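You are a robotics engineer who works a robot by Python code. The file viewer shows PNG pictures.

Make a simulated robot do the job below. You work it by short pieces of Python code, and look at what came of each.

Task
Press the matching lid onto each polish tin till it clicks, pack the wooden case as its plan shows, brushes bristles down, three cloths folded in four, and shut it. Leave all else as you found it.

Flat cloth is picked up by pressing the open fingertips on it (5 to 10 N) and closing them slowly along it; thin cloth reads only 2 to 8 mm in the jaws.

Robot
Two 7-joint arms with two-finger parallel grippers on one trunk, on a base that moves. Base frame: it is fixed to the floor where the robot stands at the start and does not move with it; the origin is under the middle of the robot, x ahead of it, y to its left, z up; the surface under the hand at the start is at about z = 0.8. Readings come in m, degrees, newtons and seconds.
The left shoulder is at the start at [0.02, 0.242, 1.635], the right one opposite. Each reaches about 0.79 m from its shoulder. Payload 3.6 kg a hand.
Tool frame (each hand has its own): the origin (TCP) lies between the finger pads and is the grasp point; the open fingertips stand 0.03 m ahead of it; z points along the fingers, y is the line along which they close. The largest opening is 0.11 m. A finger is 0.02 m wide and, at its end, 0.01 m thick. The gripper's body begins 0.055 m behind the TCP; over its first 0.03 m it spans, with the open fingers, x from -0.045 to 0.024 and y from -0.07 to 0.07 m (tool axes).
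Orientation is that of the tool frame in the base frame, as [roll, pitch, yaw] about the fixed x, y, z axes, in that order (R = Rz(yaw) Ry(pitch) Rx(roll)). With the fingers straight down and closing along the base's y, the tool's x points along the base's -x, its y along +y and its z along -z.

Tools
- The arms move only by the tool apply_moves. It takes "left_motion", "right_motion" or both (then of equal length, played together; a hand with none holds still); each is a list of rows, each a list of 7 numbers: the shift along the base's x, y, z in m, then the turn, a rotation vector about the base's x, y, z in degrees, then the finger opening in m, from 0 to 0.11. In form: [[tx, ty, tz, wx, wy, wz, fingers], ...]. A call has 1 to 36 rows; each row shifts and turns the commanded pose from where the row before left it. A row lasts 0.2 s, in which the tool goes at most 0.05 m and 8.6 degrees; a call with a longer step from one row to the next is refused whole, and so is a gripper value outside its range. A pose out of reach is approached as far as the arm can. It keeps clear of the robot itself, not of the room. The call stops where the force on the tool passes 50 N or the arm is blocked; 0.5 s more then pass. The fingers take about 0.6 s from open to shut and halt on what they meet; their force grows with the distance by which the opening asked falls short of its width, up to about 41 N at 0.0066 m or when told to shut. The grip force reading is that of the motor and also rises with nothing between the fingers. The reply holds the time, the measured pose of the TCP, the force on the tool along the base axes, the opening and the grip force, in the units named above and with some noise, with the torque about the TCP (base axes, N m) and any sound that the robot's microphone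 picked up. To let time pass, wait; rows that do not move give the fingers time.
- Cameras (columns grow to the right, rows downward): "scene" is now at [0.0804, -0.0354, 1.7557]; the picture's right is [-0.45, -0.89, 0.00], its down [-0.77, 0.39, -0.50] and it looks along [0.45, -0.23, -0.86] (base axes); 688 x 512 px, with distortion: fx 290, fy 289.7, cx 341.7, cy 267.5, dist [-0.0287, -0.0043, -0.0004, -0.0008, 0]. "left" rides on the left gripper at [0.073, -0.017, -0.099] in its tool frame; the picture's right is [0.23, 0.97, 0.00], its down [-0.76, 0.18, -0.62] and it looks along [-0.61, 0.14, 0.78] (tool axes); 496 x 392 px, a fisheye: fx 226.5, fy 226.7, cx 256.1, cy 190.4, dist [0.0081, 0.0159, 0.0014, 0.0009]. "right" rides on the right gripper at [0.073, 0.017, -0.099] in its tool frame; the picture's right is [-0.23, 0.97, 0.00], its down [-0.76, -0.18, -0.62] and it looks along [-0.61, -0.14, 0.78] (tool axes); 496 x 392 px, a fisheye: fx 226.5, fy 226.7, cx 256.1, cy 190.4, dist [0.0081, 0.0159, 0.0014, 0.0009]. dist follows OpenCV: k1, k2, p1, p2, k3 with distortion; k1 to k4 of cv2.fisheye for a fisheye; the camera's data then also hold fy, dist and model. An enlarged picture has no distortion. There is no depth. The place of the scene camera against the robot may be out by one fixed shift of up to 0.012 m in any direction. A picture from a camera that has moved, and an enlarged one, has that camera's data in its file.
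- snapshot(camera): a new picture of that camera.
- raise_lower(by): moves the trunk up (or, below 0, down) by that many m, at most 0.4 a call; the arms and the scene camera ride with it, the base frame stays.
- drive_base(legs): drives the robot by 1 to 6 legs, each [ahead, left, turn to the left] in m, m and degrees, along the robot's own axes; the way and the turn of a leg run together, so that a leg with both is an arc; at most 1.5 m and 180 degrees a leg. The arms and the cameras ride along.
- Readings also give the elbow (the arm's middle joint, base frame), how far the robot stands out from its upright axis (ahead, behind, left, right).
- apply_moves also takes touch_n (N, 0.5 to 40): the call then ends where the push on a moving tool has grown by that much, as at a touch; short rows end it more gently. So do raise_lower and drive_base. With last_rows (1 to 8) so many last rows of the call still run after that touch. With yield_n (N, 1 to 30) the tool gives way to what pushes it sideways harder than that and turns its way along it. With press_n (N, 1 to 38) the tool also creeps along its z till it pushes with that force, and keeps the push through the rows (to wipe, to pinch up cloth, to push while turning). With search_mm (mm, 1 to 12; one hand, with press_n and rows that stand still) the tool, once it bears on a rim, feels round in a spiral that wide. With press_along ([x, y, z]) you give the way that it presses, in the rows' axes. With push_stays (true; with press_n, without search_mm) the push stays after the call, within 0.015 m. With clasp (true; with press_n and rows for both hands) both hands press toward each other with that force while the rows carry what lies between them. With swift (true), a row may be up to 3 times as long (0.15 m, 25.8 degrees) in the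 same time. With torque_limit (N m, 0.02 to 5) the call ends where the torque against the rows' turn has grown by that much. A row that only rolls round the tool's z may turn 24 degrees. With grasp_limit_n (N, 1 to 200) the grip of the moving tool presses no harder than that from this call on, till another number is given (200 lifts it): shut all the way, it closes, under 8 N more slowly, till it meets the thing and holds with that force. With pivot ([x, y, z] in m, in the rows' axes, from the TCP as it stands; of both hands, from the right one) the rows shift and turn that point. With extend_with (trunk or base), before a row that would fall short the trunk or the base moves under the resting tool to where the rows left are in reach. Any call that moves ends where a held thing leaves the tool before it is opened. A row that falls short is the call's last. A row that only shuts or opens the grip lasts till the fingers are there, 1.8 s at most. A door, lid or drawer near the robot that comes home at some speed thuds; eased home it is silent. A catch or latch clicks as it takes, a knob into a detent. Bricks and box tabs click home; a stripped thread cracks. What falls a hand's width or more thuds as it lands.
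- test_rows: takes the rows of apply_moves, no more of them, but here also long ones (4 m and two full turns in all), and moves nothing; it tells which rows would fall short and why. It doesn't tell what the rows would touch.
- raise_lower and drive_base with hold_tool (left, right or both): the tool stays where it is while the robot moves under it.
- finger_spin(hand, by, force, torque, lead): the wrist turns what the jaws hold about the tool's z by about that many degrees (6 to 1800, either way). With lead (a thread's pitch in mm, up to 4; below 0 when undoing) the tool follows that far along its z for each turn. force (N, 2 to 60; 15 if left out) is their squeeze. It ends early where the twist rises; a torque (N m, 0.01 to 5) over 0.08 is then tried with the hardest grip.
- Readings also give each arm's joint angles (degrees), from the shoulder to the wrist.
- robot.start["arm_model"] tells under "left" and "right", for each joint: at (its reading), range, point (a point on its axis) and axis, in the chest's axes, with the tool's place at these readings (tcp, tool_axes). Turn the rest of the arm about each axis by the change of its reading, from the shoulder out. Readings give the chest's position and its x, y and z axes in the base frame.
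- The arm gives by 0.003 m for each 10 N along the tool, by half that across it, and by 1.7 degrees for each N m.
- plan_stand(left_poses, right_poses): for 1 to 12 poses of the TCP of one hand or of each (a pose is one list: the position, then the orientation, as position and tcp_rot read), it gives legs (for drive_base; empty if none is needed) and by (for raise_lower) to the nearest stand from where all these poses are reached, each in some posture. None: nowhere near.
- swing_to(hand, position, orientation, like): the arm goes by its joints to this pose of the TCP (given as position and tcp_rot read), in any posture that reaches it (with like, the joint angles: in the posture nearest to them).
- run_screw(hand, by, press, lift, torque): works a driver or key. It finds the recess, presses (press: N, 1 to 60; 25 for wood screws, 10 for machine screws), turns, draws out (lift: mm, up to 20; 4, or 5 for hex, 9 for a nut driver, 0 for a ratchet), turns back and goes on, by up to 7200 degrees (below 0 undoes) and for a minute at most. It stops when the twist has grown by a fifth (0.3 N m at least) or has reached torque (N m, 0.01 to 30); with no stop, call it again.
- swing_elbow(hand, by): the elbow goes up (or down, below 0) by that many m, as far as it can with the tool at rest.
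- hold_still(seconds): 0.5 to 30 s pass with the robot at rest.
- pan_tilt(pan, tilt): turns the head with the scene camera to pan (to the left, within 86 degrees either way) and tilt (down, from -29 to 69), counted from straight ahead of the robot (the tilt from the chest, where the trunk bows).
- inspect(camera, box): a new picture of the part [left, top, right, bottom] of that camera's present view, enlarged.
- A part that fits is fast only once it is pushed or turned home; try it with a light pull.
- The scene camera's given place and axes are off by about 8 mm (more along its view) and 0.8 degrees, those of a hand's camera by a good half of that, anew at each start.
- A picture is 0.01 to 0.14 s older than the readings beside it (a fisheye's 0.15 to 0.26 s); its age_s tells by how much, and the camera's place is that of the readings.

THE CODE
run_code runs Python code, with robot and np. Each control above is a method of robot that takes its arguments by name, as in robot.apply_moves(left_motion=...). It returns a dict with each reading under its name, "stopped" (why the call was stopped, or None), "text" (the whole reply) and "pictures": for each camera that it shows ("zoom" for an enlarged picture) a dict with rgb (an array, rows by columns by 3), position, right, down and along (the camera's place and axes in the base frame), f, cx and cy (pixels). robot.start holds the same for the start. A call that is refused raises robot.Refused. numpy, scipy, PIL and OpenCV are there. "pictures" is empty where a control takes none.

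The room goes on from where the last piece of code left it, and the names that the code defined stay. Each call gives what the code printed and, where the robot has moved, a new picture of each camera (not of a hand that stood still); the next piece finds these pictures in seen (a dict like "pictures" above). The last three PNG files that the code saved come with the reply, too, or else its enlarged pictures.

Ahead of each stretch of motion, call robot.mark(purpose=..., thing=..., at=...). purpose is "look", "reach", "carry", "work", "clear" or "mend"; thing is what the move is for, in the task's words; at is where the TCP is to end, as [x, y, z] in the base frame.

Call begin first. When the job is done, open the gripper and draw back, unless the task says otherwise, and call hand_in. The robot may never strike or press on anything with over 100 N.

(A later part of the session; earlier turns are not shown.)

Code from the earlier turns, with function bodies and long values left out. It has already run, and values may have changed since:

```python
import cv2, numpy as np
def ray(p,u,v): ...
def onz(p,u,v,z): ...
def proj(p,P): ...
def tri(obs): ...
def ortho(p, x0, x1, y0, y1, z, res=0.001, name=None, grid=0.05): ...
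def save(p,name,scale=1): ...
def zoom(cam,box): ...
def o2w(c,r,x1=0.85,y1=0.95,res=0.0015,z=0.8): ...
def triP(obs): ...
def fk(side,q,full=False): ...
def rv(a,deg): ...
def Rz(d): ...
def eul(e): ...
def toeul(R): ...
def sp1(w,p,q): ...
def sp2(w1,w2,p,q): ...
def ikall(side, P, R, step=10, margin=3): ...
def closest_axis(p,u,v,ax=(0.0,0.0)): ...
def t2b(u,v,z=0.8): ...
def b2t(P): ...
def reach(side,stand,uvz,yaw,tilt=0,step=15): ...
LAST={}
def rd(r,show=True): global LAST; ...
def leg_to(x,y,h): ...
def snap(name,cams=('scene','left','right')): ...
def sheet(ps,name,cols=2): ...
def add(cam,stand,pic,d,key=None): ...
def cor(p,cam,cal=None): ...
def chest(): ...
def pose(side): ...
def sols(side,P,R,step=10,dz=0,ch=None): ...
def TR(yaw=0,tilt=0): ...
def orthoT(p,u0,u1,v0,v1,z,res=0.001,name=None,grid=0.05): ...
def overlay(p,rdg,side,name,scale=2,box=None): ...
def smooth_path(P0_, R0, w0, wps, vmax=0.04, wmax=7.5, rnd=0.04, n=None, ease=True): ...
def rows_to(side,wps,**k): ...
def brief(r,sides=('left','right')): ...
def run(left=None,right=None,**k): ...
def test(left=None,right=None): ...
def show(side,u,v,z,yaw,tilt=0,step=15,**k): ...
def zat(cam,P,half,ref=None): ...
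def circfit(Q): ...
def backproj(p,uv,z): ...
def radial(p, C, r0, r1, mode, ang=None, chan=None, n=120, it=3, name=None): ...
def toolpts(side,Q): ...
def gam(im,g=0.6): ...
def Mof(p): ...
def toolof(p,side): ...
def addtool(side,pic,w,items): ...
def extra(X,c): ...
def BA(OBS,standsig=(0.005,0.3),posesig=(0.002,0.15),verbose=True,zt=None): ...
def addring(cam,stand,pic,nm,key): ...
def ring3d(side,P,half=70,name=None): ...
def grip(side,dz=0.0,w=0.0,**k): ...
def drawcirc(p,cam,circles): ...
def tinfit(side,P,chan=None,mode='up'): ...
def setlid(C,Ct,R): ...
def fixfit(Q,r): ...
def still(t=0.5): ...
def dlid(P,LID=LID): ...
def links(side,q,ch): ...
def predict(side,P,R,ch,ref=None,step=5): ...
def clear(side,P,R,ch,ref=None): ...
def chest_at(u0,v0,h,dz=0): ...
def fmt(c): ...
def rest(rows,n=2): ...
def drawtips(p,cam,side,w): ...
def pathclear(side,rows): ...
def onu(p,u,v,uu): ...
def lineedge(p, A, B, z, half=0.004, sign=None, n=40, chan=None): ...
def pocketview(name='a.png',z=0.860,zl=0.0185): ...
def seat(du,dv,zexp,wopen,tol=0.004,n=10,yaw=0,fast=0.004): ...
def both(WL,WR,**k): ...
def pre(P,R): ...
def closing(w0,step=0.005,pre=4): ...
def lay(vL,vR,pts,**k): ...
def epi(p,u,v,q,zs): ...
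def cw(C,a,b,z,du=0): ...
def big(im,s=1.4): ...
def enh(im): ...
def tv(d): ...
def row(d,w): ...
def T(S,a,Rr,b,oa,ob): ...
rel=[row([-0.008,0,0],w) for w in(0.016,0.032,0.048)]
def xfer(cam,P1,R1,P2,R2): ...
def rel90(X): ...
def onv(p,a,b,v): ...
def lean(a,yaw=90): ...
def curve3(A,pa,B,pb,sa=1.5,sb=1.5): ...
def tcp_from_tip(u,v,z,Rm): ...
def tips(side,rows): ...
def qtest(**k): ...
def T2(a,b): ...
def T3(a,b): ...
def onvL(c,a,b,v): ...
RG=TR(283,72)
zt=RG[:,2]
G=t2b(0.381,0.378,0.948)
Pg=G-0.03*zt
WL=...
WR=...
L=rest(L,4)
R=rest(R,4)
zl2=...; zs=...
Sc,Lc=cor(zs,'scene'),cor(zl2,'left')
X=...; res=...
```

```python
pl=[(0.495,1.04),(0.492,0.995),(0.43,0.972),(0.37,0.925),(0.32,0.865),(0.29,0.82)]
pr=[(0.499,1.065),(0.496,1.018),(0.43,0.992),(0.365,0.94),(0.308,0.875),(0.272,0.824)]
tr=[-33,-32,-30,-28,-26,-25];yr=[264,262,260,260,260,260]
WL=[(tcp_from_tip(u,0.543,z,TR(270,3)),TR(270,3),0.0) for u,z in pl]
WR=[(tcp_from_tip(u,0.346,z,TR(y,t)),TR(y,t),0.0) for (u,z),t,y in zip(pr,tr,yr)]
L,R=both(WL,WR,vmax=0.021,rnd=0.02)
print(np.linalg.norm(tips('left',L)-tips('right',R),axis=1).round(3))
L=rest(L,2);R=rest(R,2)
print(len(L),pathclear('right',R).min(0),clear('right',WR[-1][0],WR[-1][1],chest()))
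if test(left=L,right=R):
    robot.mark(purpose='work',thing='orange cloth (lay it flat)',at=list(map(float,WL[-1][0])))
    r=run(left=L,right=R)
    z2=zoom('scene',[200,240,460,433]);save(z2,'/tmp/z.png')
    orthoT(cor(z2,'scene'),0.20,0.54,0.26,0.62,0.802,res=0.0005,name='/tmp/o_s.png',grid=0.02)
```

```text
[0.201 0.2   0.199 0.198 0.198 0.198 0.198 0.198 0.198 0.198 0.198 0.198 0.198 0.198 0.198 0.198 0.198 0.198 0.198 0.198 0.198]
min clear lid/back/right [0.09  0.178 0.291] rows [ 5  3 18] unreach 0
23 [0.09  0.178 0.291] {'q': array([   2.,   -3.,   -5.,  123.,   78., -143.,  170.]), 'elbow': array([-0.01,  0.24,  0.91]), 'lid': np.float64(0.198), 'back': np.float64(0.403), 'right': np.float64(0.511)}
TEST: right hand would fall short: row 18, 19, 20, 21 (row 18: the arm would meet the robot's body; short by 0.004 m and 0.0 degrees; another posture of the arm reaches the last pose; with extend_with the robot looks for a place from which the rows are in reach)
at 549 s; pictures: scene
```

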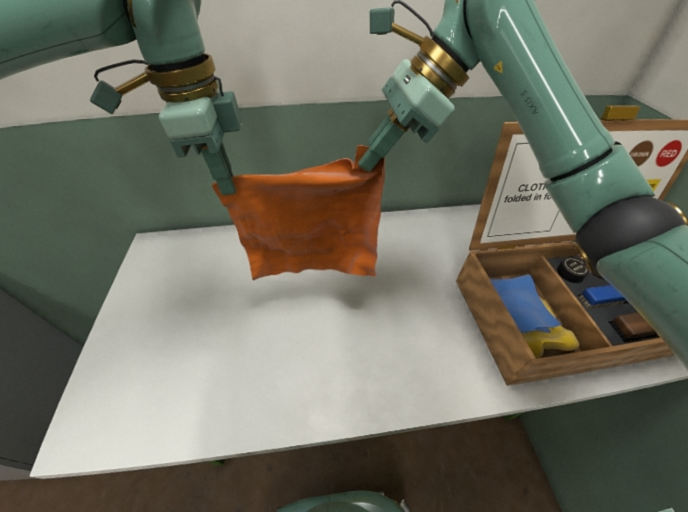

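```python
pl=[(0.505,1.04),(0.503,0.995),(0.442,0.972),(0.383,0.925),(0.335,0.865),(0.305,0.82)]
pr=[(0.509,1.065),(0.507,1.018),(0.442,0.992),(0.378,0.94),(0.323,0.875),(0.29,0.824)]
tr=[-30,-27,-22,-16,-10,-6];yr=[260,255,250,247,245,245]
WL=[(tcp_from_tip(u,0.542,z,TR(270,3)),TR(270,3),0.0) for u,z in pl]
WR=[(tcp_from_tip(u,0.349,z,TR(y,t)),TR(y,t),0.0) for (u,z),t,y in zip(pr,tr,yr)]
L,R=both(WL,WR,vmax=0.021,rnd=0.02)
L=rest(L,2);R=rest(R,2)
print(len(L),pathclear('right',R).min(0),clear('right',WR[-1][0],WR[-1][1],chest()))
if test(left=L,right=R):
    robot.mark(purpose='work',thing='orange cloth (lay it flat)',at=list(map(float,WL[-1][0])))
    r=run(left=L,right=R)
    z2=zoom('scene',[200,240,460,433]);save(z2,'/tmp/z.png')
    orthoT(cor(z2,'scene'),0.20,0.54,0.26,0.62,0.802,res=0.0005,name='/tmp/o_s.png',grid=0.02)
```

```text
min clear lid/back/right [0.107 0.17  0.348] rows [4 3 0] unreach 0
23 [0.107 0.17  0.348] {'q': array([  58.,   37.,  -82.,  117.,   86., -100., -136.]), 'elbow': array([0.19, 0.05, 1.06]), 'lid': np.float64(0.214), 'back': np.float64(0.373), 'right': np.float64(0.353)}
TEST: every row is in reach
left uvz [0.3047 0.5437 0.8495] rpy [ -0.3   2.7 -90.2] F [ 0.1 -2.6  0.6] T [-0.03  0.05  0.02] w 0.0026 grip 34.2 
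    q [77.2, 28.3, -102.9, 108.1, -138.8, 86.2, 149.6] elbow [0.252 0.825 1.124]
right uvz [0.2881 0.3462 0.8535] rpy [   0.    -5.7 -114.7] F [0.6 2.8 0.4] T [0.1  0.03 0.02] w 0.002 grip 40.9 
    q [32.2, 27.5, -51.1, 116.6, 85.6, -128.5, -138.9] elbow [0.124 0.095 0.975]
t 553.7 stopped: None ["left joints allow a turn about the tool's z of: [340.0, -40.0]", "right joints allow a turn about the tool's z of: [320.0, -30.0]"]
at 554 s; pictures: scene, right, left, z.png, o_s.png
```

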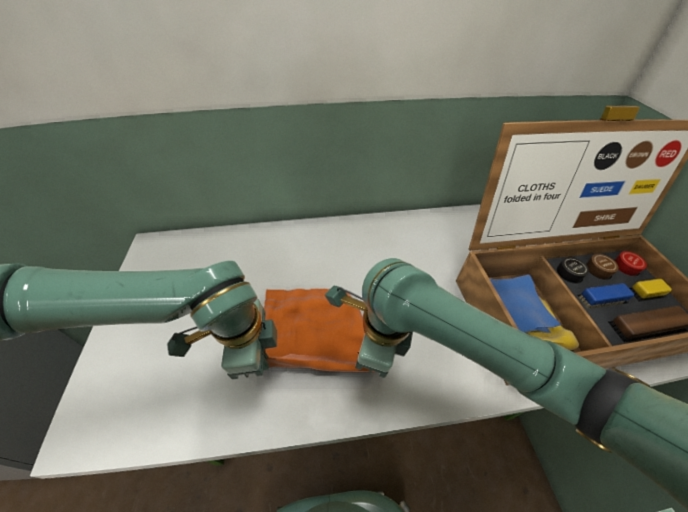

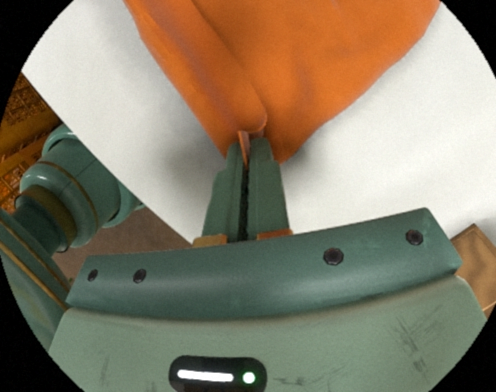

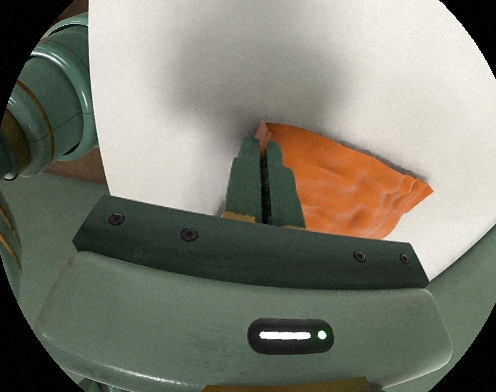

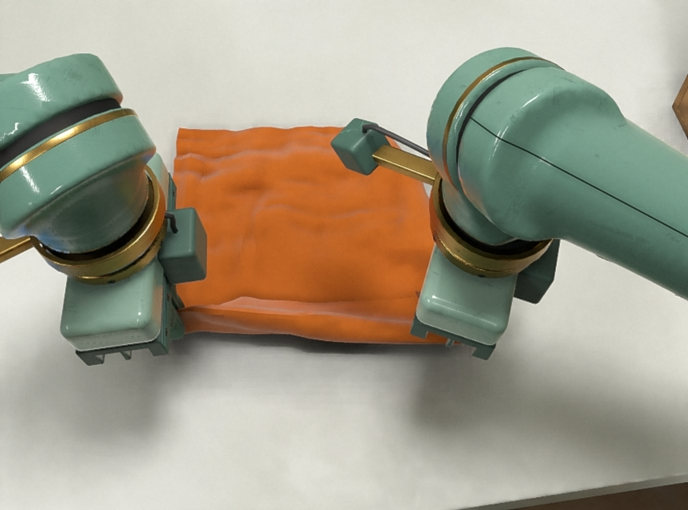

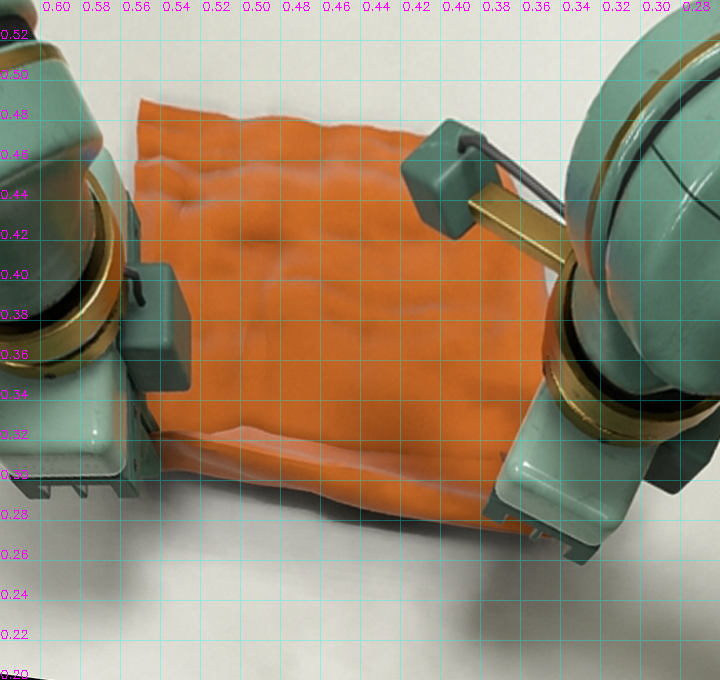

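```python
ps={c:robot.snapshot(camera=c)['pictures'][c] for c in ['left','right']}
for c in ps:
    q=cor(ps[c],c);q['rgb']=gam(q['rgb'],0.9)
    orthoT(q,0.20,0.54,0.26,0.62,0.802+0.004*(c=='right'),res=0.0005,name=f'/tmp/o_{c}.png',grid=0.02)
zr=zoom('right',[250,0,460,190]);save(zr,'/tmp/z.png')
```

```text
at 554 s; pictures: o_left.png, o_right.png, z.png
```

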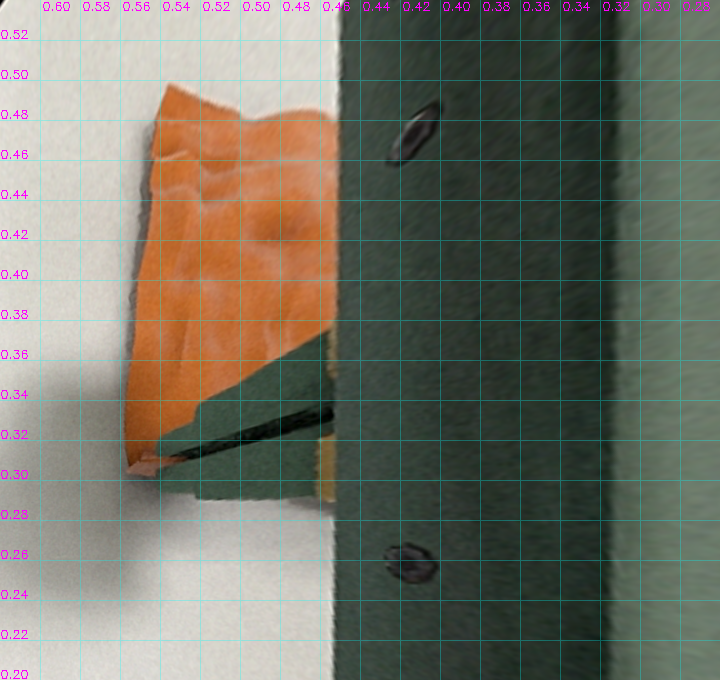

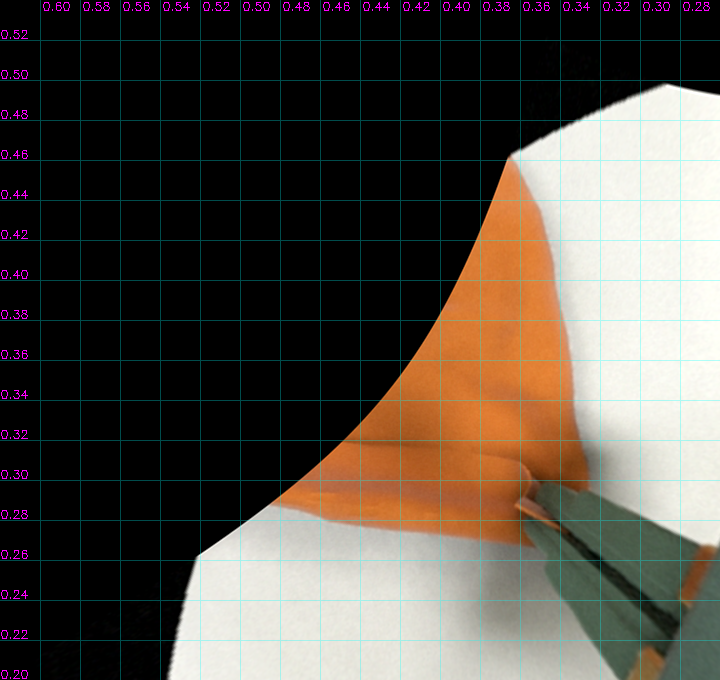

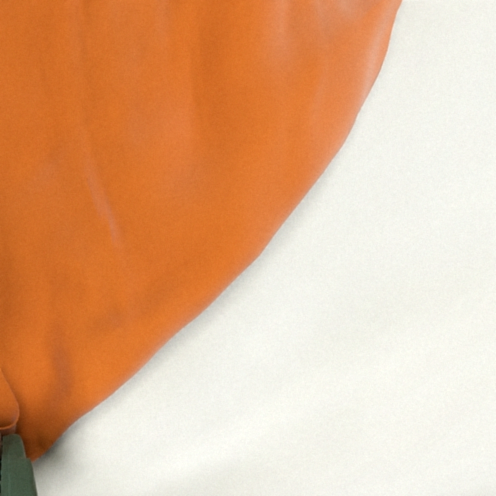

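```python
PL1,RL1=pose('left');PR1,RR1=pose('right')
L,R=both([(PL1+tv([-0.006,0.058,-0.004]),None,0.0),(PL1+tv([-0.022,0.118,-0.004]),None,0.0)],[(PR1+tv([0.0,0.06,-0.003]),None,0.0),(PR1+tv([-0.006,0.121,-0.003]),TR(240,0),0.0)],vmax=0.016)
L=rest(L,2);R=rest(R,2)
if test(left=L,right=R):
    robot.mark(purpose='mend',thing='orange cloth (unroll the tucked side)',at=list(map(float,PL1+tv([-0.022,0.118,-0.004]))))
    r=run(left=L,right=R)
    z2=zoom('scene',[130,250,390,443]);save(z2,'/tmp/z.png')
    ps={c:robot.snapshot(camera=c)['pictures'][c] for c in ['left','right']}
    for c in ps:
        q=cor(ps[c],c);q['rgb']=gam(q['rgb'],0.9)
        orthoT(q,0.20,0.54,0.36,0.72,0.802+0.004*(c=='right'),res=0.0005,name=f'/tmp/o_{c}.png',grid=0.02)
```

```text
TEST: every row is in reach
left uvz [0.2829 0.6621 0.8455] rpy [ -0.2   2.7 -90.2] F [ 0.2 -1.4  0.8] T [-0.05 -0.01  0.04] w 0.0026 grip 34.2 
    q [77.6, 50.0, -106.0, 119.0, -139.2, 80.1, 142.3] elbow [0.19  0.923 1.145]
right uvz [0.2825 0.4673 0.8506] rpy [   0.1   -0.1 -119.8] F [0.3 1.4 0.4] T [0.07 0.04 0.03] w 0.002 grip 41.2 
    q [40.8, 6.6, -63.1, 100.2, 87.9, -138.5, -117.2] elbow [0.17  0.208 0.974]
t 556.0 stopped: None ["left joints allow a turn about the tool's z of: [340.0, -50.0]", "right joints allow a turn about the tool's z of: [290.0, -50.0]"]
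at 556 s; pictures: scene, right, left, z.png, o_left.png, o_right.png
```

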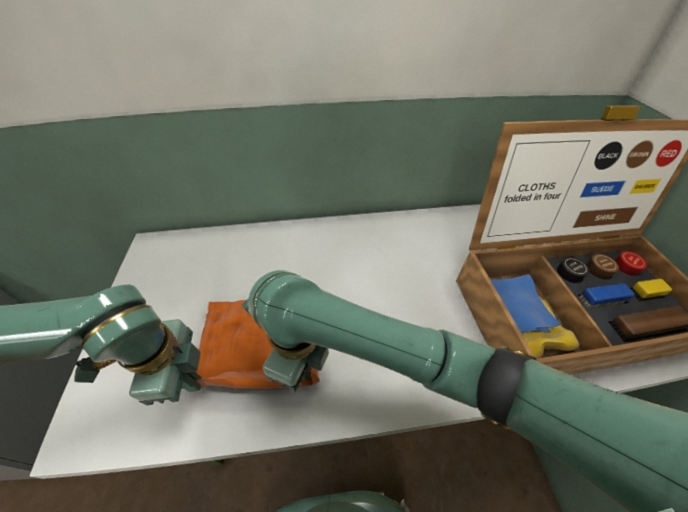

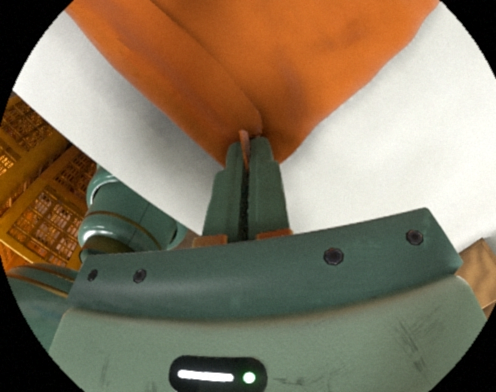

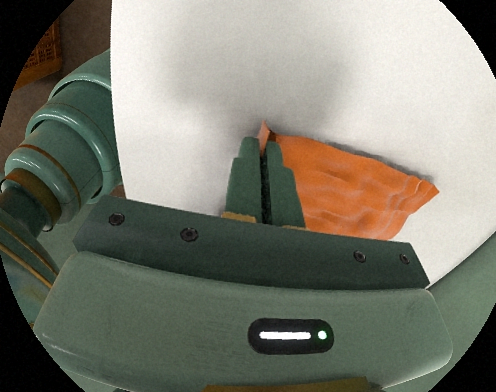

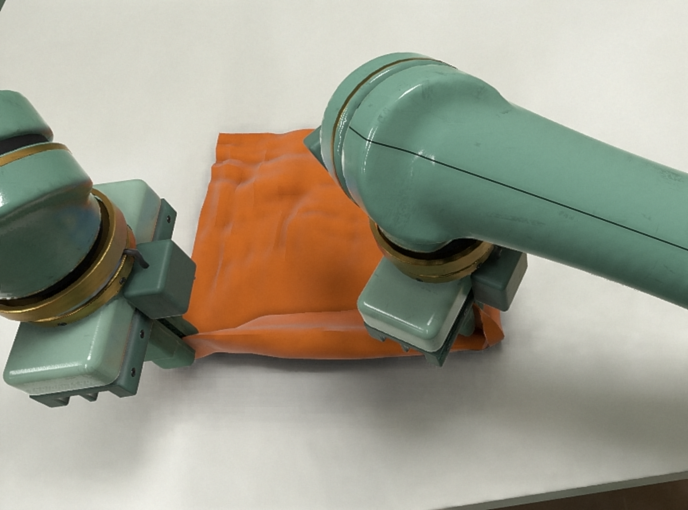

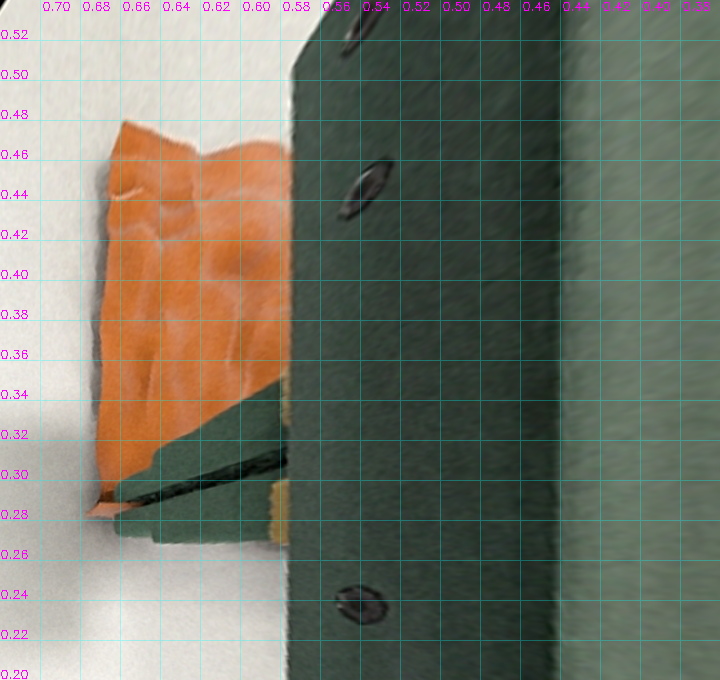

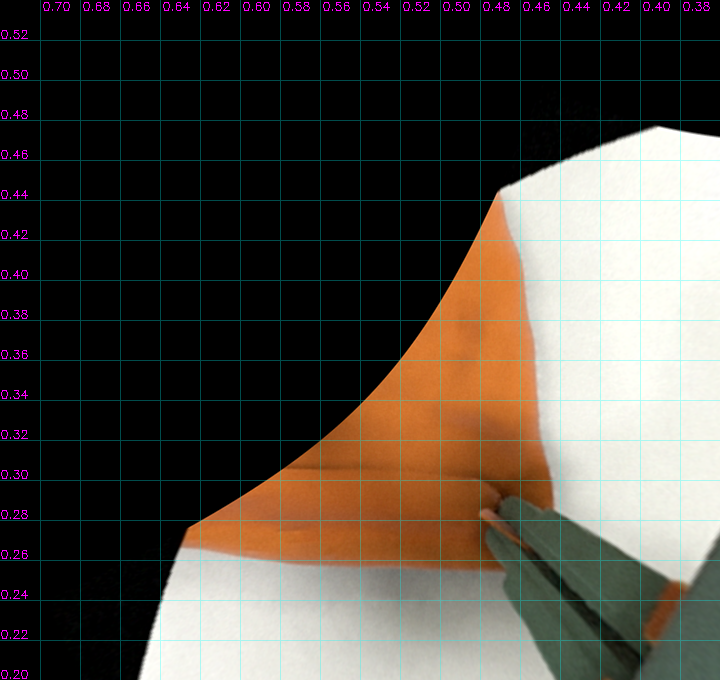

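```python
pl=[(0.30,0.635,0.93),(0.305,0.56,1.03),(0.29,0.543,1.035)]
pr=[(0.30,0.442,0.945),(0.309,0.367,1.055),(0.294,0.35,1.06)]
tr=[-10,-22,-25];yr=[246,254,256]
WL=[(tcp_from_tip(u,v,z,TR(270,3)),TR(270,3),0.0) for u,v,z in pl]
WR=[(tcp_from_tip(u,v,z,TR(y,t)),TR(y,t),0.0) for (u,v,z),t,y in zip(pr,tr,yr)]
L,R=both(WL,WR,vmax=0.024,rnd=0.03)
print(np.linalg.norm(tips('left',L)-tips('right',R),axis=1).round(3))
L=rest(L,4);R=rest(R,4)
if test(left=L,right=R):
    robot.mark(purpose='mend',thing='orange cloth (hang it again to free the tucked side)',at=list(map(float,WL[-1][0])))
    r=run(left=L,right=R)
    zs=zoom('scene',[170,200,450,420]);save(zs,'/tmp/z.png')
```

```text
[0.193 0.193 0.193 0.193 0.193 0.193 0.193 0.193 0.194 0.194 0.194 0.194 0.194 0.195]
TEST: every row is in reach
left uvz [0.2903 0.5444 1.0647] rpy [  0.3   3.1 -89.9] F [ 0.2 -0.6  0.1] T [-0.03  0.01  0.03] w 0.0026 grip 33.6 
    q [101.7, 32.0, -89.7, 122.0, -117.7, 105.5, 146.6] elbow [0.261 0.843 1.251]
right uvz [0.2911 0.3374 1.087 ] rpy [  -0.1  -24.9 -104.4] F [ 0.2  0.9 -0.5] T [ 0.04  0.04 -0.04] w 0.002 grip 40.6 
    q [56.3, 35.9, -35.1, 133.4, 130.9, -134.7, -127.2] elbow [0.199 0.05  1.074]
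t 559.7 stopped: None ["left joints allow a turn about the tool's z of: [320.0, -50.0]", "right joints allow a turn about the tool's z of: [330.0, -60.0]"]
at 560 s; pictures: scene, right, left, z.png
```

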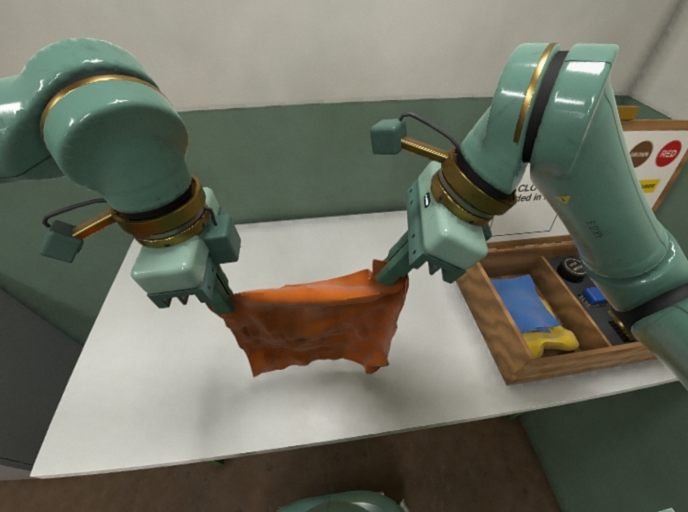

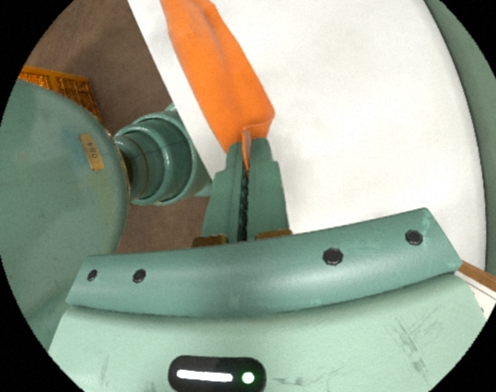

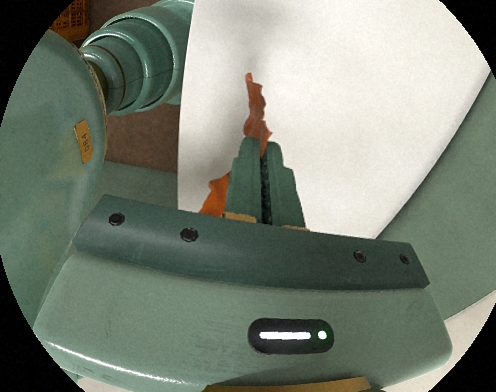

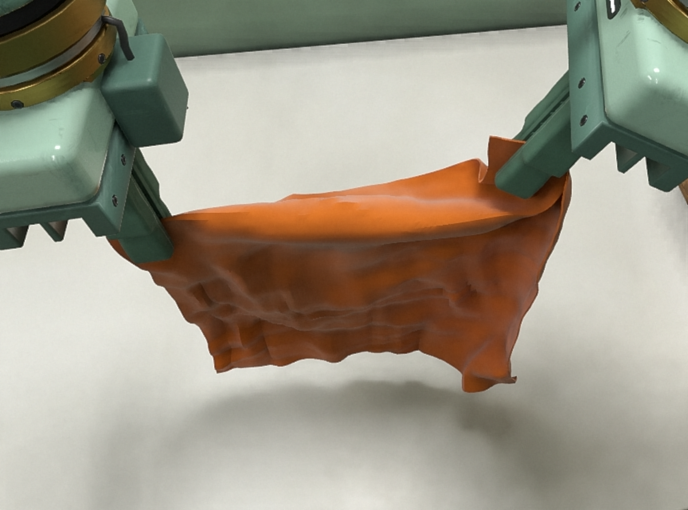

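```python
pl=[(0.297,0.997),(0.355,0.972),(0.415,0.924),(0.46,0.864),(0.487,0.82)]
pr=[(0.301,1.02),(0.362,0.992),(0.426,0.94),(0.474,0.874),(0.503,0.824)]
tr=[-25,-24,-22,-18,-15];yr=[256,256,255,253,252]
WL=[(tcp_from_tip(u,0.543,z,TR(270,3)),TR(270,3),0.0) for u,z in pl]
WR=[(tcp_from_tip(u,0.35,z,TR(y,t)),TR(y,t),0.0) for (u,z),t,y in zip(pr,tr,yr)]
L,R=both(WL,WR,vmax=0.021,rnd=0.02)
L=rest(L,2);R=rest(R,2)
print(pathclear('right',R).min(0))
if test(left=L,right=R):
    robot.mark(purpose='work',thing='orange cloth (lay it flat)',at=list(map(float,WL[-1][0])))
    r=run(left=L,right=R)
    z2=zoom('scene',[200,230,460,423]);save(z2,'/tmp/z.png')
    orthoT(cor(z2,'scene'),0.22,0.56,0.26,0.62,0.802,res=0.0005,name='/tmp/o_s.png',grid=0.02)
```

```text
min clear lid/back/right [0.108 0.172 0.367] rows [14 16  8] unreach 0
[0.108 0.172 0.367]
TEST: right hand would fall short: row 12, 13, 14, 15, 16, 17 (row 12: joint 7 at its end (1 is at the shoulder); short by 0.007 m and 0.0 degrees; another posture of the arm reaches the last pose; with extend_with the robot looks for a place from which the rows are in reach)
at 562 s; pictures: scene
```

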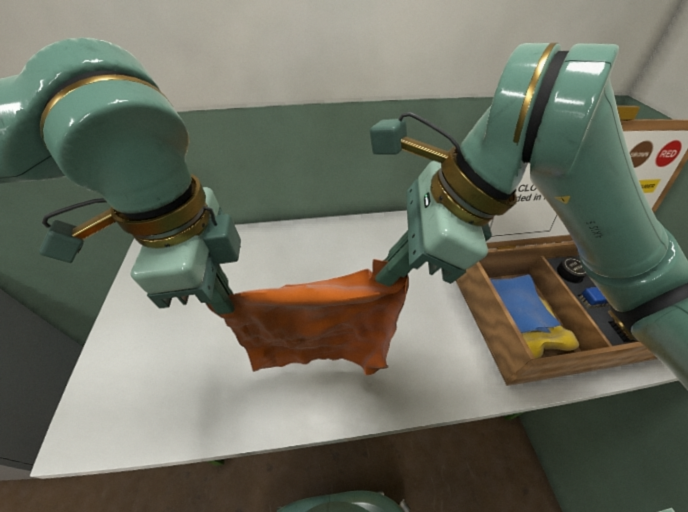

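```python
pl=[(0.285,0.997),(0.343,0.972),(0.402,0.924),(0.447,0.864),(0.474,0.82)]
pr=[(0.289,1.02),(0.35,0.992),(0.413,0.94),(0.461,0.874),(0.49,0.824)]
WL=[(tcp_from_tip(u,0.543,z,TR(270,3)),TR(270,3),0.0) for u,z in pl]
for ye in(240,230,220,210):
    tr=[-25,-24,-20,-16,-12];yr=list(np.linspace(256,ye,5))
    WR=[(tcp_from_tip(u,0.352,z,TR(y,t)),TR(y,t),0.0) for (u,z),t,y in zip(pr,tr,yr)]
    L,R=both(WL,WR,vmax=0.021,rnd=0.02);L=rest(L,2);R=rest(R,2)
    ok,msg=qtest(left=L,right=R);print(ye,ok,msg)
    if ok: break
if ok:
    robot.mark(purpose='work',thing='orange cloth (lay it flat)',at=list(map(float,WL[-1][0])))
    r=run(left=L,right=R)
    z2=zoom('scene',[200,230,460,423]);save(z2,'/tmp/z.png')
    orthoT(cor(z2,'scene'),0.22,0.56,0.26,0.62,0.802,res=0.0005,name='/tmp/o_s.png',grid=0.02)
```

```text
240 True TEST: every row is in reach

left uvz [0.4735 0.5446 0.8499] rpy [ -0.2   3.2 -90. ] F [ 0.5 -0.1  0.5] T [-0.04  0.04  0.03] w 0.0026 grip 34.4 
    q [79.7, 13.8, -97.6, 62.1, -121.3, 82.6, 116.4] elbow [0.278 0.749 1.132]
right uvz [0.4872 0.3466 0.8542] rpy [   0.3  -12.2 -119.9] F [0.  0.5 0. ] T [0.02 0.01 0.05] w 0.002 grip 41.2 
    q [52.4, 13.9, -44.9, 69.4, 77.5, -104.5, -172.8] elbow [0.218 0.163 1.026]
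t 565.6 stopped: None ["left joints allow a turn about the tool's z of: [290.0, -60.0]", "right joints allow a turn about the tool's z of: [340.0, 0.0]"]
at 566 s; pictures: scene, right, left, z.png, o_s.png
```

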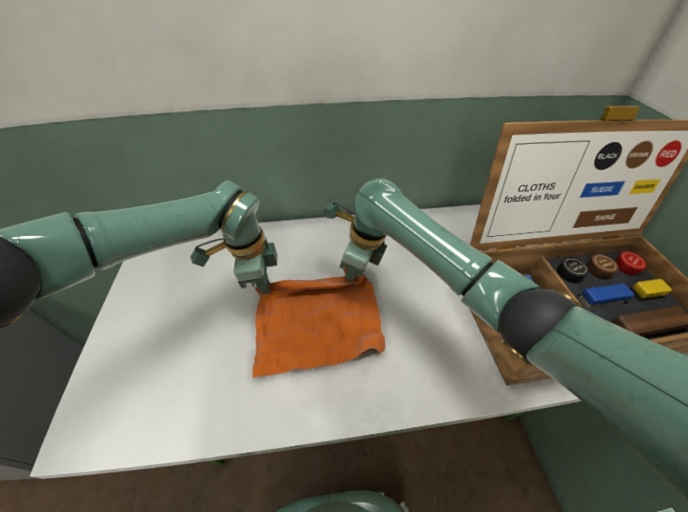

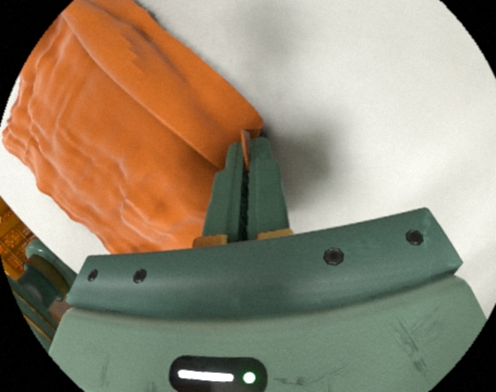

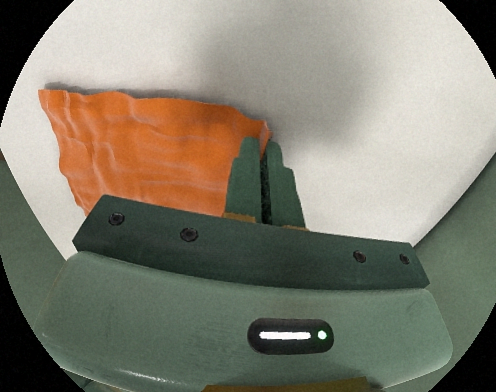

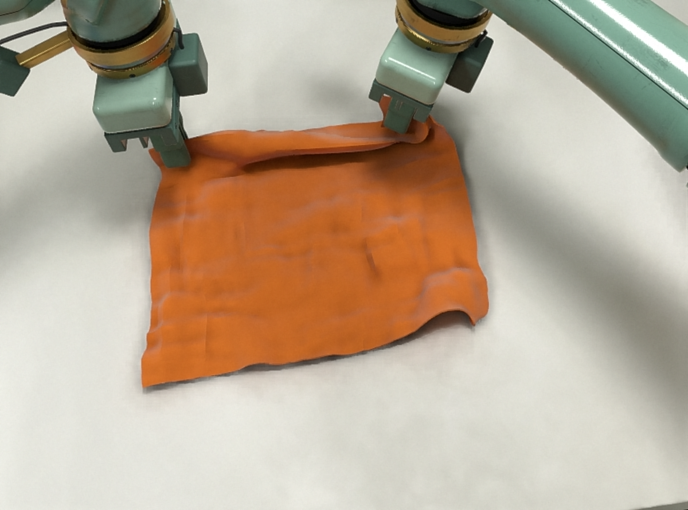

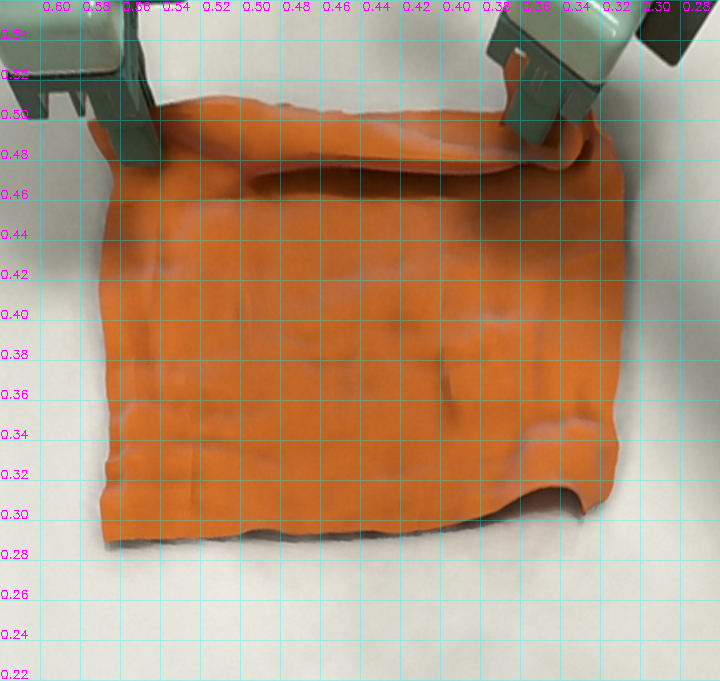

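```python
robot.mark(purpose='clear',thing='orange cloth (let go)',at=list(map(float,t2b(0.43,0.523,0.90))))
relp=[row([0.007,0,0],w) for w in(0.016,0.032,0.048)]
PL1=pose('left')[0]+np.sum([r_[:3] for r_ in relp],0);PR1=pose('right')[0]+np.sum([r_[:3] for r_ in relp],0)
WL=[(PL1+[0,0,0.055],None,None),(t2b(0.426,0.523,0.90),TR(271),0.05)]
WR=[(PR1+tv([-0.005,0,0.06]),TR(232,-8),None),(t2b(0.435,0.352,0.905),TR(92),0.05)]
R2=smooth_path(PR1,pose('right')[1],0.048,WR,vmax=0.025,rnd=0.02)
L2=smooth_path(PL1,pose('left')[1],0.048,WL,vmax=0.025,rnd=0.02,n=len(R2))
L=rest(relp+L2,2);R=rest(relp+R2,2)
ok,msg=qtest(left=L,right=R);print(len(L),ok,msg)
if not ok:
    relr=[row([0.004,0,0.002],w)[:5]+[-4.0,w] for w in(0.016,0.032,0.048)]
    PR1=pose('right')[0]+np.sum([r_[:3] for r_ in relr],0)
    R2=smooth_path(PR1,TR(228,-12),0.048,[(PR1+tv([-0.005,0,0.055]),TR(215,-8),None),WR[1]],vmax=0.025,rnd=0.02)
    L2=smooth_path(PL1,pose('left')[1],0.048,WL,vmax=0.025,rnd=0.02,n=len(R2))
    L=rest(relp+L2,2);R=rest(relr+R2,2)
    ok,msg=qtest(left=L,right=R);print(len(L),ok,msg)
if ok:
    r=run(left=L,right=R)
    z2=zoom('scene',[200,230,460,423])
    orthoT(cor(z2,'scene'),0.24,0.58,0.26,0.62,0.802,res=0.0005,name='/tmp/o_s.png',grid=0.02)
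    ps={c:robot.snapshot(camera=c)['pictures'][c] for c in ['left','right']}
    for c in ps:
        q=cor(ps[c],c);q['rgb']=gam(q['rgb'],0.9)
        orthoT(q,0.24,0.58,0.26,0.62,0.802+0.004*(c=='right'),res=0.0005,name=f'/tmp/o_{c}.png',grid=0.02)
```

```text
28 False TEST: right hand would fall short: row 2, 3 (row 2: joint 7 at its end (1 is at the shoulder); short by 0.005 m and 0.0 degrees; another posture of the arm reaches the la
25 True TEST: every row is in reach

left uvz [0.4264 0.5235 0.8997] rpy [  0.1   0.1 -88.9] F [0.1 0.3 0.3] T [-0.05  0.    0.01] w 0.0505 grip 0.0 
    q [85.8, 16.8, -99.3, 80.2, -125.0, 90.7, 129.4] elbow [0.283 0.765 1.163]
right uvz [0.4346 0.3524 0.905 ] rpy [ 0.  -0.1 91.8] F [ 0.4 -0.2  0. ] T [ 0.04  0.06 -0.01] w 0.0508 grip 0.0 
    q [52.2, 12.3, -44.6, 83.1, 93.7, -139.8, 5.8] elbow [0.219 0.171 1.024]
t 570.7 stopped: None ["left joints allow a turn about the tool's z of: [300.0, -60.0]", "right joints allow a turn about the tool's z of: [170.0, -170.0]"]
at 571 s; pictures: scene, right, left, o_s.png, o_left.png, o_right.png
```

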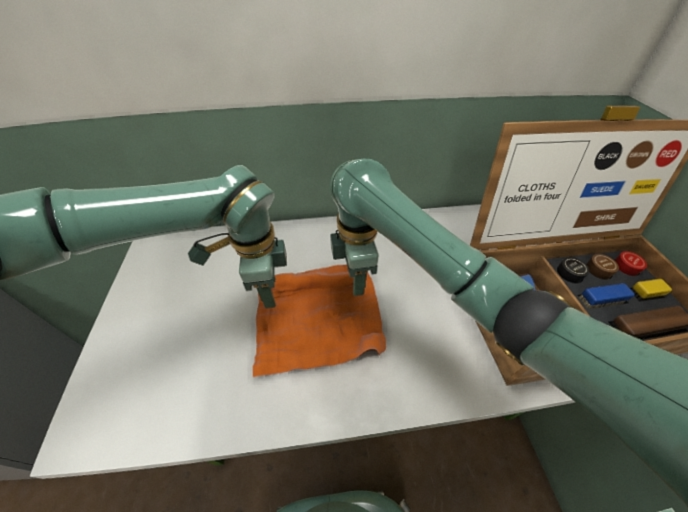

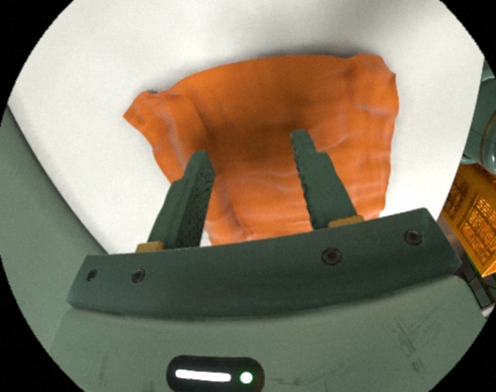

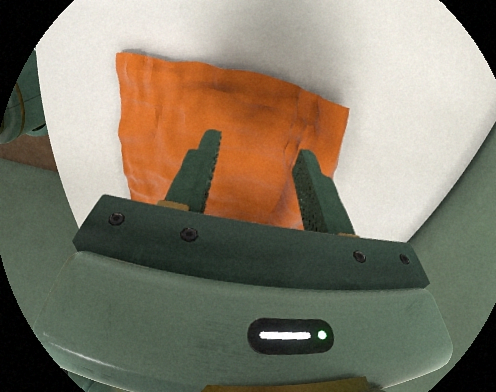

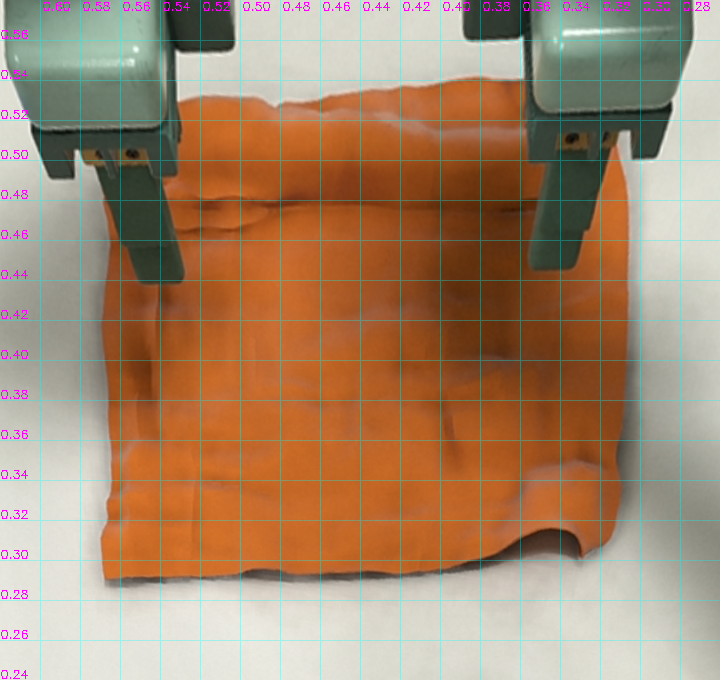

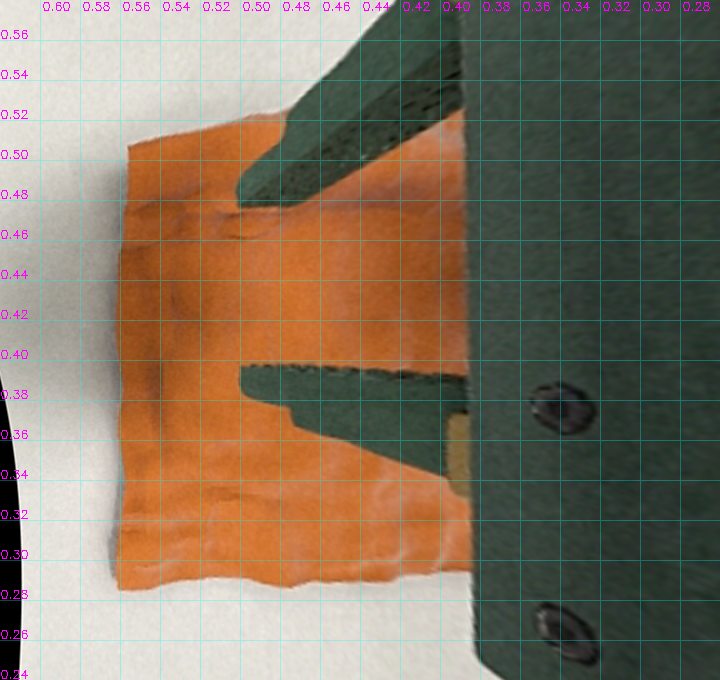

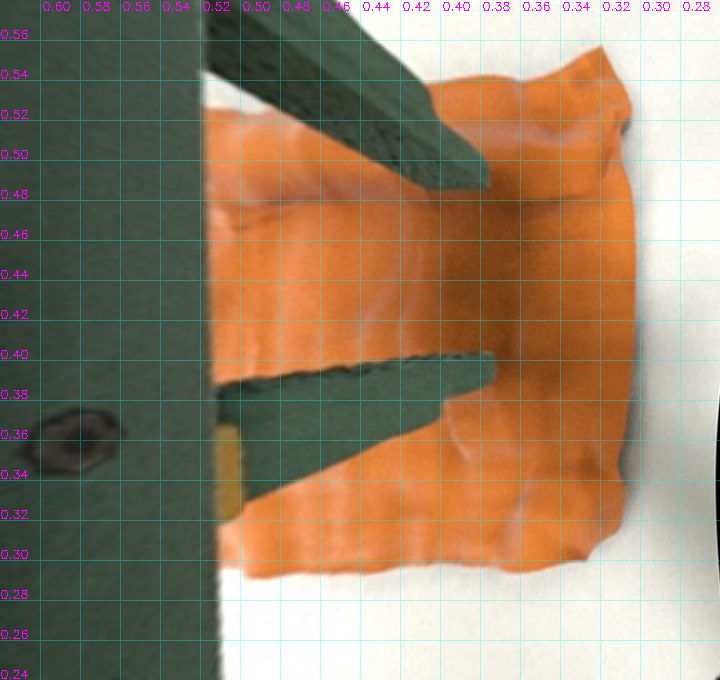

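```python
print(pose('left'), pose('right'))
print(b2t(pose('left')[0]), b2t(pose('right')[0]))
print(rel, relp)
s=robot.snapshot(camera='scene')
pic=s['pictures']['scene']
from PIL import Image
Image.fromarray(pic['rgb']).save('/tmp/sc.png')
for c in ('left','right'):
    s=robot.snapshot(camera=c)
    Image.fromarray(s['pictures'][c]['rgb']).save(f'/tmp/{c}.png')
```

```text
(array([0.5162, 0.4352, 0.8997]), array([[ 0.1668,  0.986 , -0.002 ],
       [ 0.986 , -0.1668, -0.0014],
       [-0.0017, -0.0017, -1.    ]])) (array([0.4925, 0.2656, 0.905 ]), array([[-0.1547, -0.988 , -0.0003],
       [-0.988 ,  0.1547, -0.0017],
       [ 0.0017,  0.    , -1.    ]]))
[0.4264 0.5235 0.8997] [0.4346 0.3524 0.905 ]
[[-0.00786090237234892, 0.0014853329230846174, 0.0, 0, 0, 0, 0.016], [-0.00786090237234892, 0.0014853329230846174, 0.0, 0, 0, 0, 0.032], [-0.00786090237234892, 0.0014853329230846174, 0.0, 0, 0, 0, 0.048]] [[0.006878289575805306, -0.0012996663076990404, 0.0, 0, 0, 0, 0.016], [0.006878289575805306, -0.0012996663076990404, 0.0, 0, 0, 0, 0.032], [0.006878289575805306, -0.0012996663076990404, 0.0, 0, 0, 0, 0.048]]
at 571 s; pictures: sc.png, left.png, right.png
```

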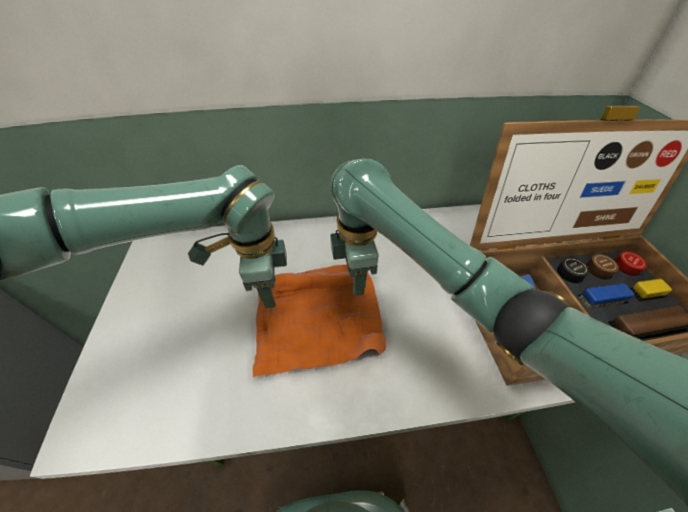

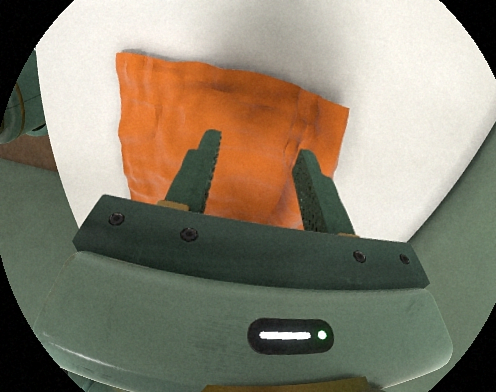

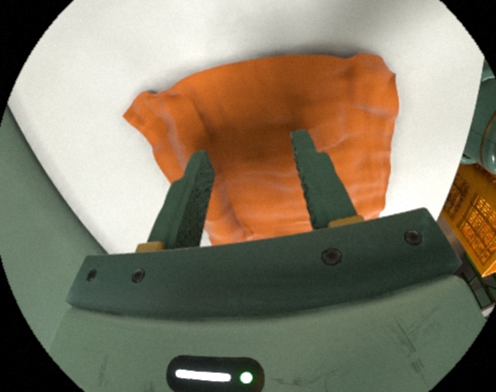

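```python
pL=cor(robot.snapshot(camera='left')['pictures']['left'],'left')
pR=cor(robot.snapshot(camera='right')['pictures']['right'],'right')
pS=cor(robot.snapshot(camera='scene')['pictures']['scene'],'scene')
a=orthoT(pL,0.24,0.62,0.25,0.63,0.803,0.0006,'/tmp/a.png',0.05)
b=orthoT(pR,0.24,0.62,0.25,0.63,0.803,0.0006,'/tmp/b.png',0.05)
c=orthoT(pS,0.24,0.62,0.25,0.63,0.803,0.0006,'/tmp/c.png',0.05)
```

```text
at 571 s; pictures: a.png, b.png, c.png
```

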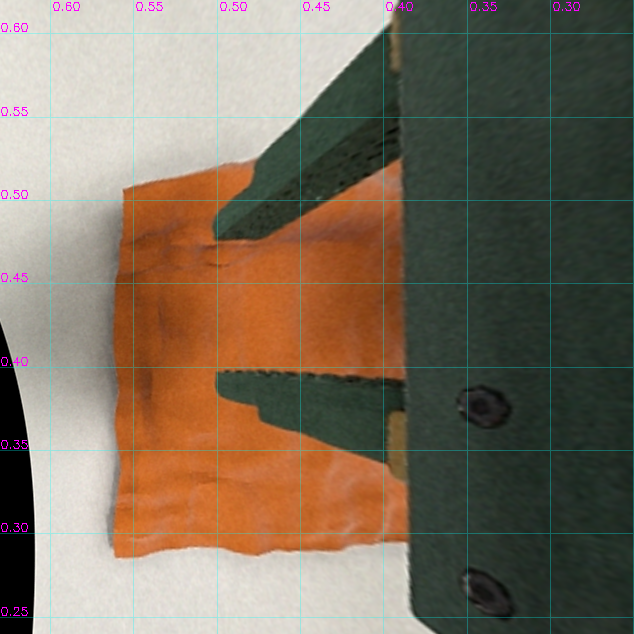

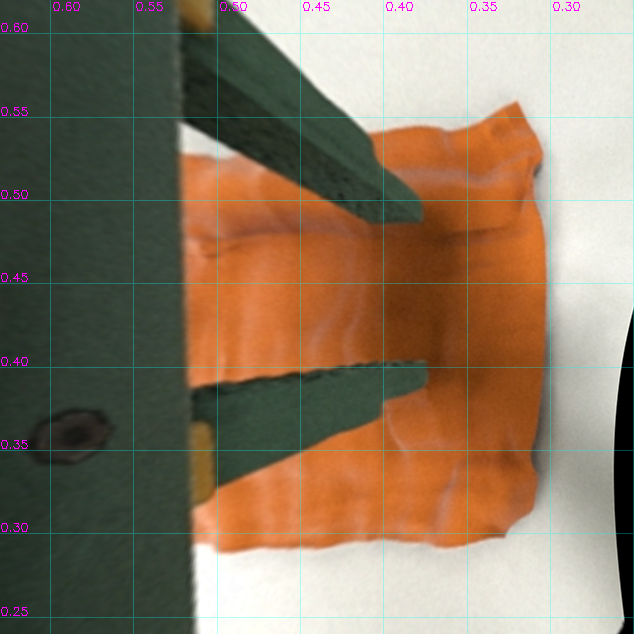

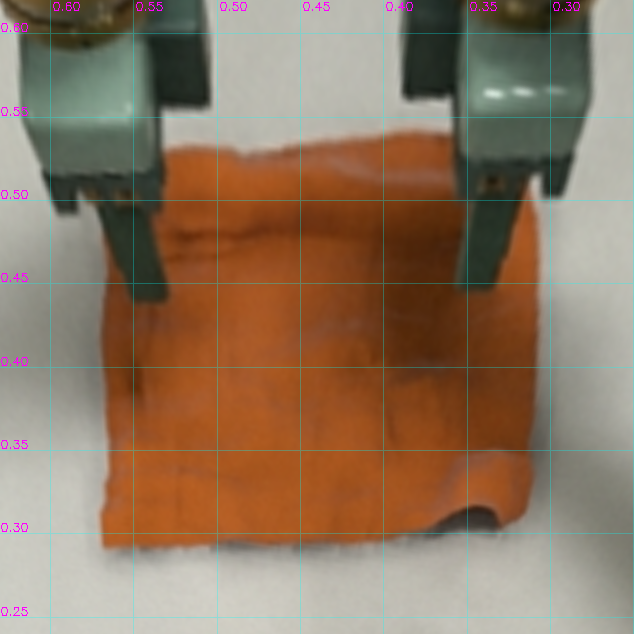

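```python
robot.mark(purpose='reach',thing='orange cloth',at=list(map(float,t2b(0.428,0.35,0.843))))
L,R_=both([(t2b(0.420,0.521,0.86),None,None),(t2b(0.420,0.521,0.839),None,None)],[(t2b(0.428,0.35,0.864),None,None),(t2b(0.428,0.35,0.843),None,None)],vmax=0.02)
r=run(left=L,right=R_)
robot.mark(purpose='work',thing='orange cloth',at=list(map(float,t2b(0.428,0.35,0.836))))
cl=closing(0.05,pre=3)
r=run(left=cl,right=cl,press_n=7)
print(LAST['left_width'],LAST['right_width'])
```

```text
left uvz [0.4197 0.5211 0.8394] rpy [  0.1   0.2 -88.9] F [0.5 0.2 0.4] T [-0.03  0.05  0.01] w 0.0505 grip 0.0 
    q [79.0, 14.6, -100.5, 75.1, -127.8, 84.9, 130.6] elbow [0.275 0.753 1.127]
right uvz [0.4273 0.3497 0.8428] rpy [ 0.  -0.2 91.9] F [0.1 0.  0.3] T [ 0.    0.03 -0.01] w 0.0508 grip 0.0 
    q [46.5, 11.7, -44.9, 78.7, 79.6, -126.3, -6.6] elbow [0.198 0.176 1.001]
t 572.1 stopped: None ["left joints allow a turn about the tool's z of: [310.0, -60.0]", "right joints allow a turn about the tool's z of: [200.0, -160.0]"]
left uvz [0.4198 0.5204 0.8303] rpy [ -0.1   0.2 -89. ] F [-0.5  0.   7.6] T [-0.08  0.05  0.01] w 0.002 grip 41.1 
    q [77.9, 14.0, -100.5, 73.5, -128.0, 83.9, 130.2] elbow [0.273 0.75  1.121]
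right uvz [0.4281 0.3503 0.8327] rpy [ 0.3  0.3 91.8] F [0.2 0.7 7. ] T [ 0.04  0.06 -0.02] w 0.002 grip 41.2 
    q [46.0, 11.6, -45.2, 77.2, 77.3, -122.8, -9.2] elbow [0.197 0.176 0.999]
t 578.1 stopped: None ["left joints allow a turn about the tool's z of: [310.0, -60.0]", "right joints allow a turn about the tool's z of: [200.0, -160.0]"]
0.002 0.002
at 578 s; pictures: scene, right, left
```

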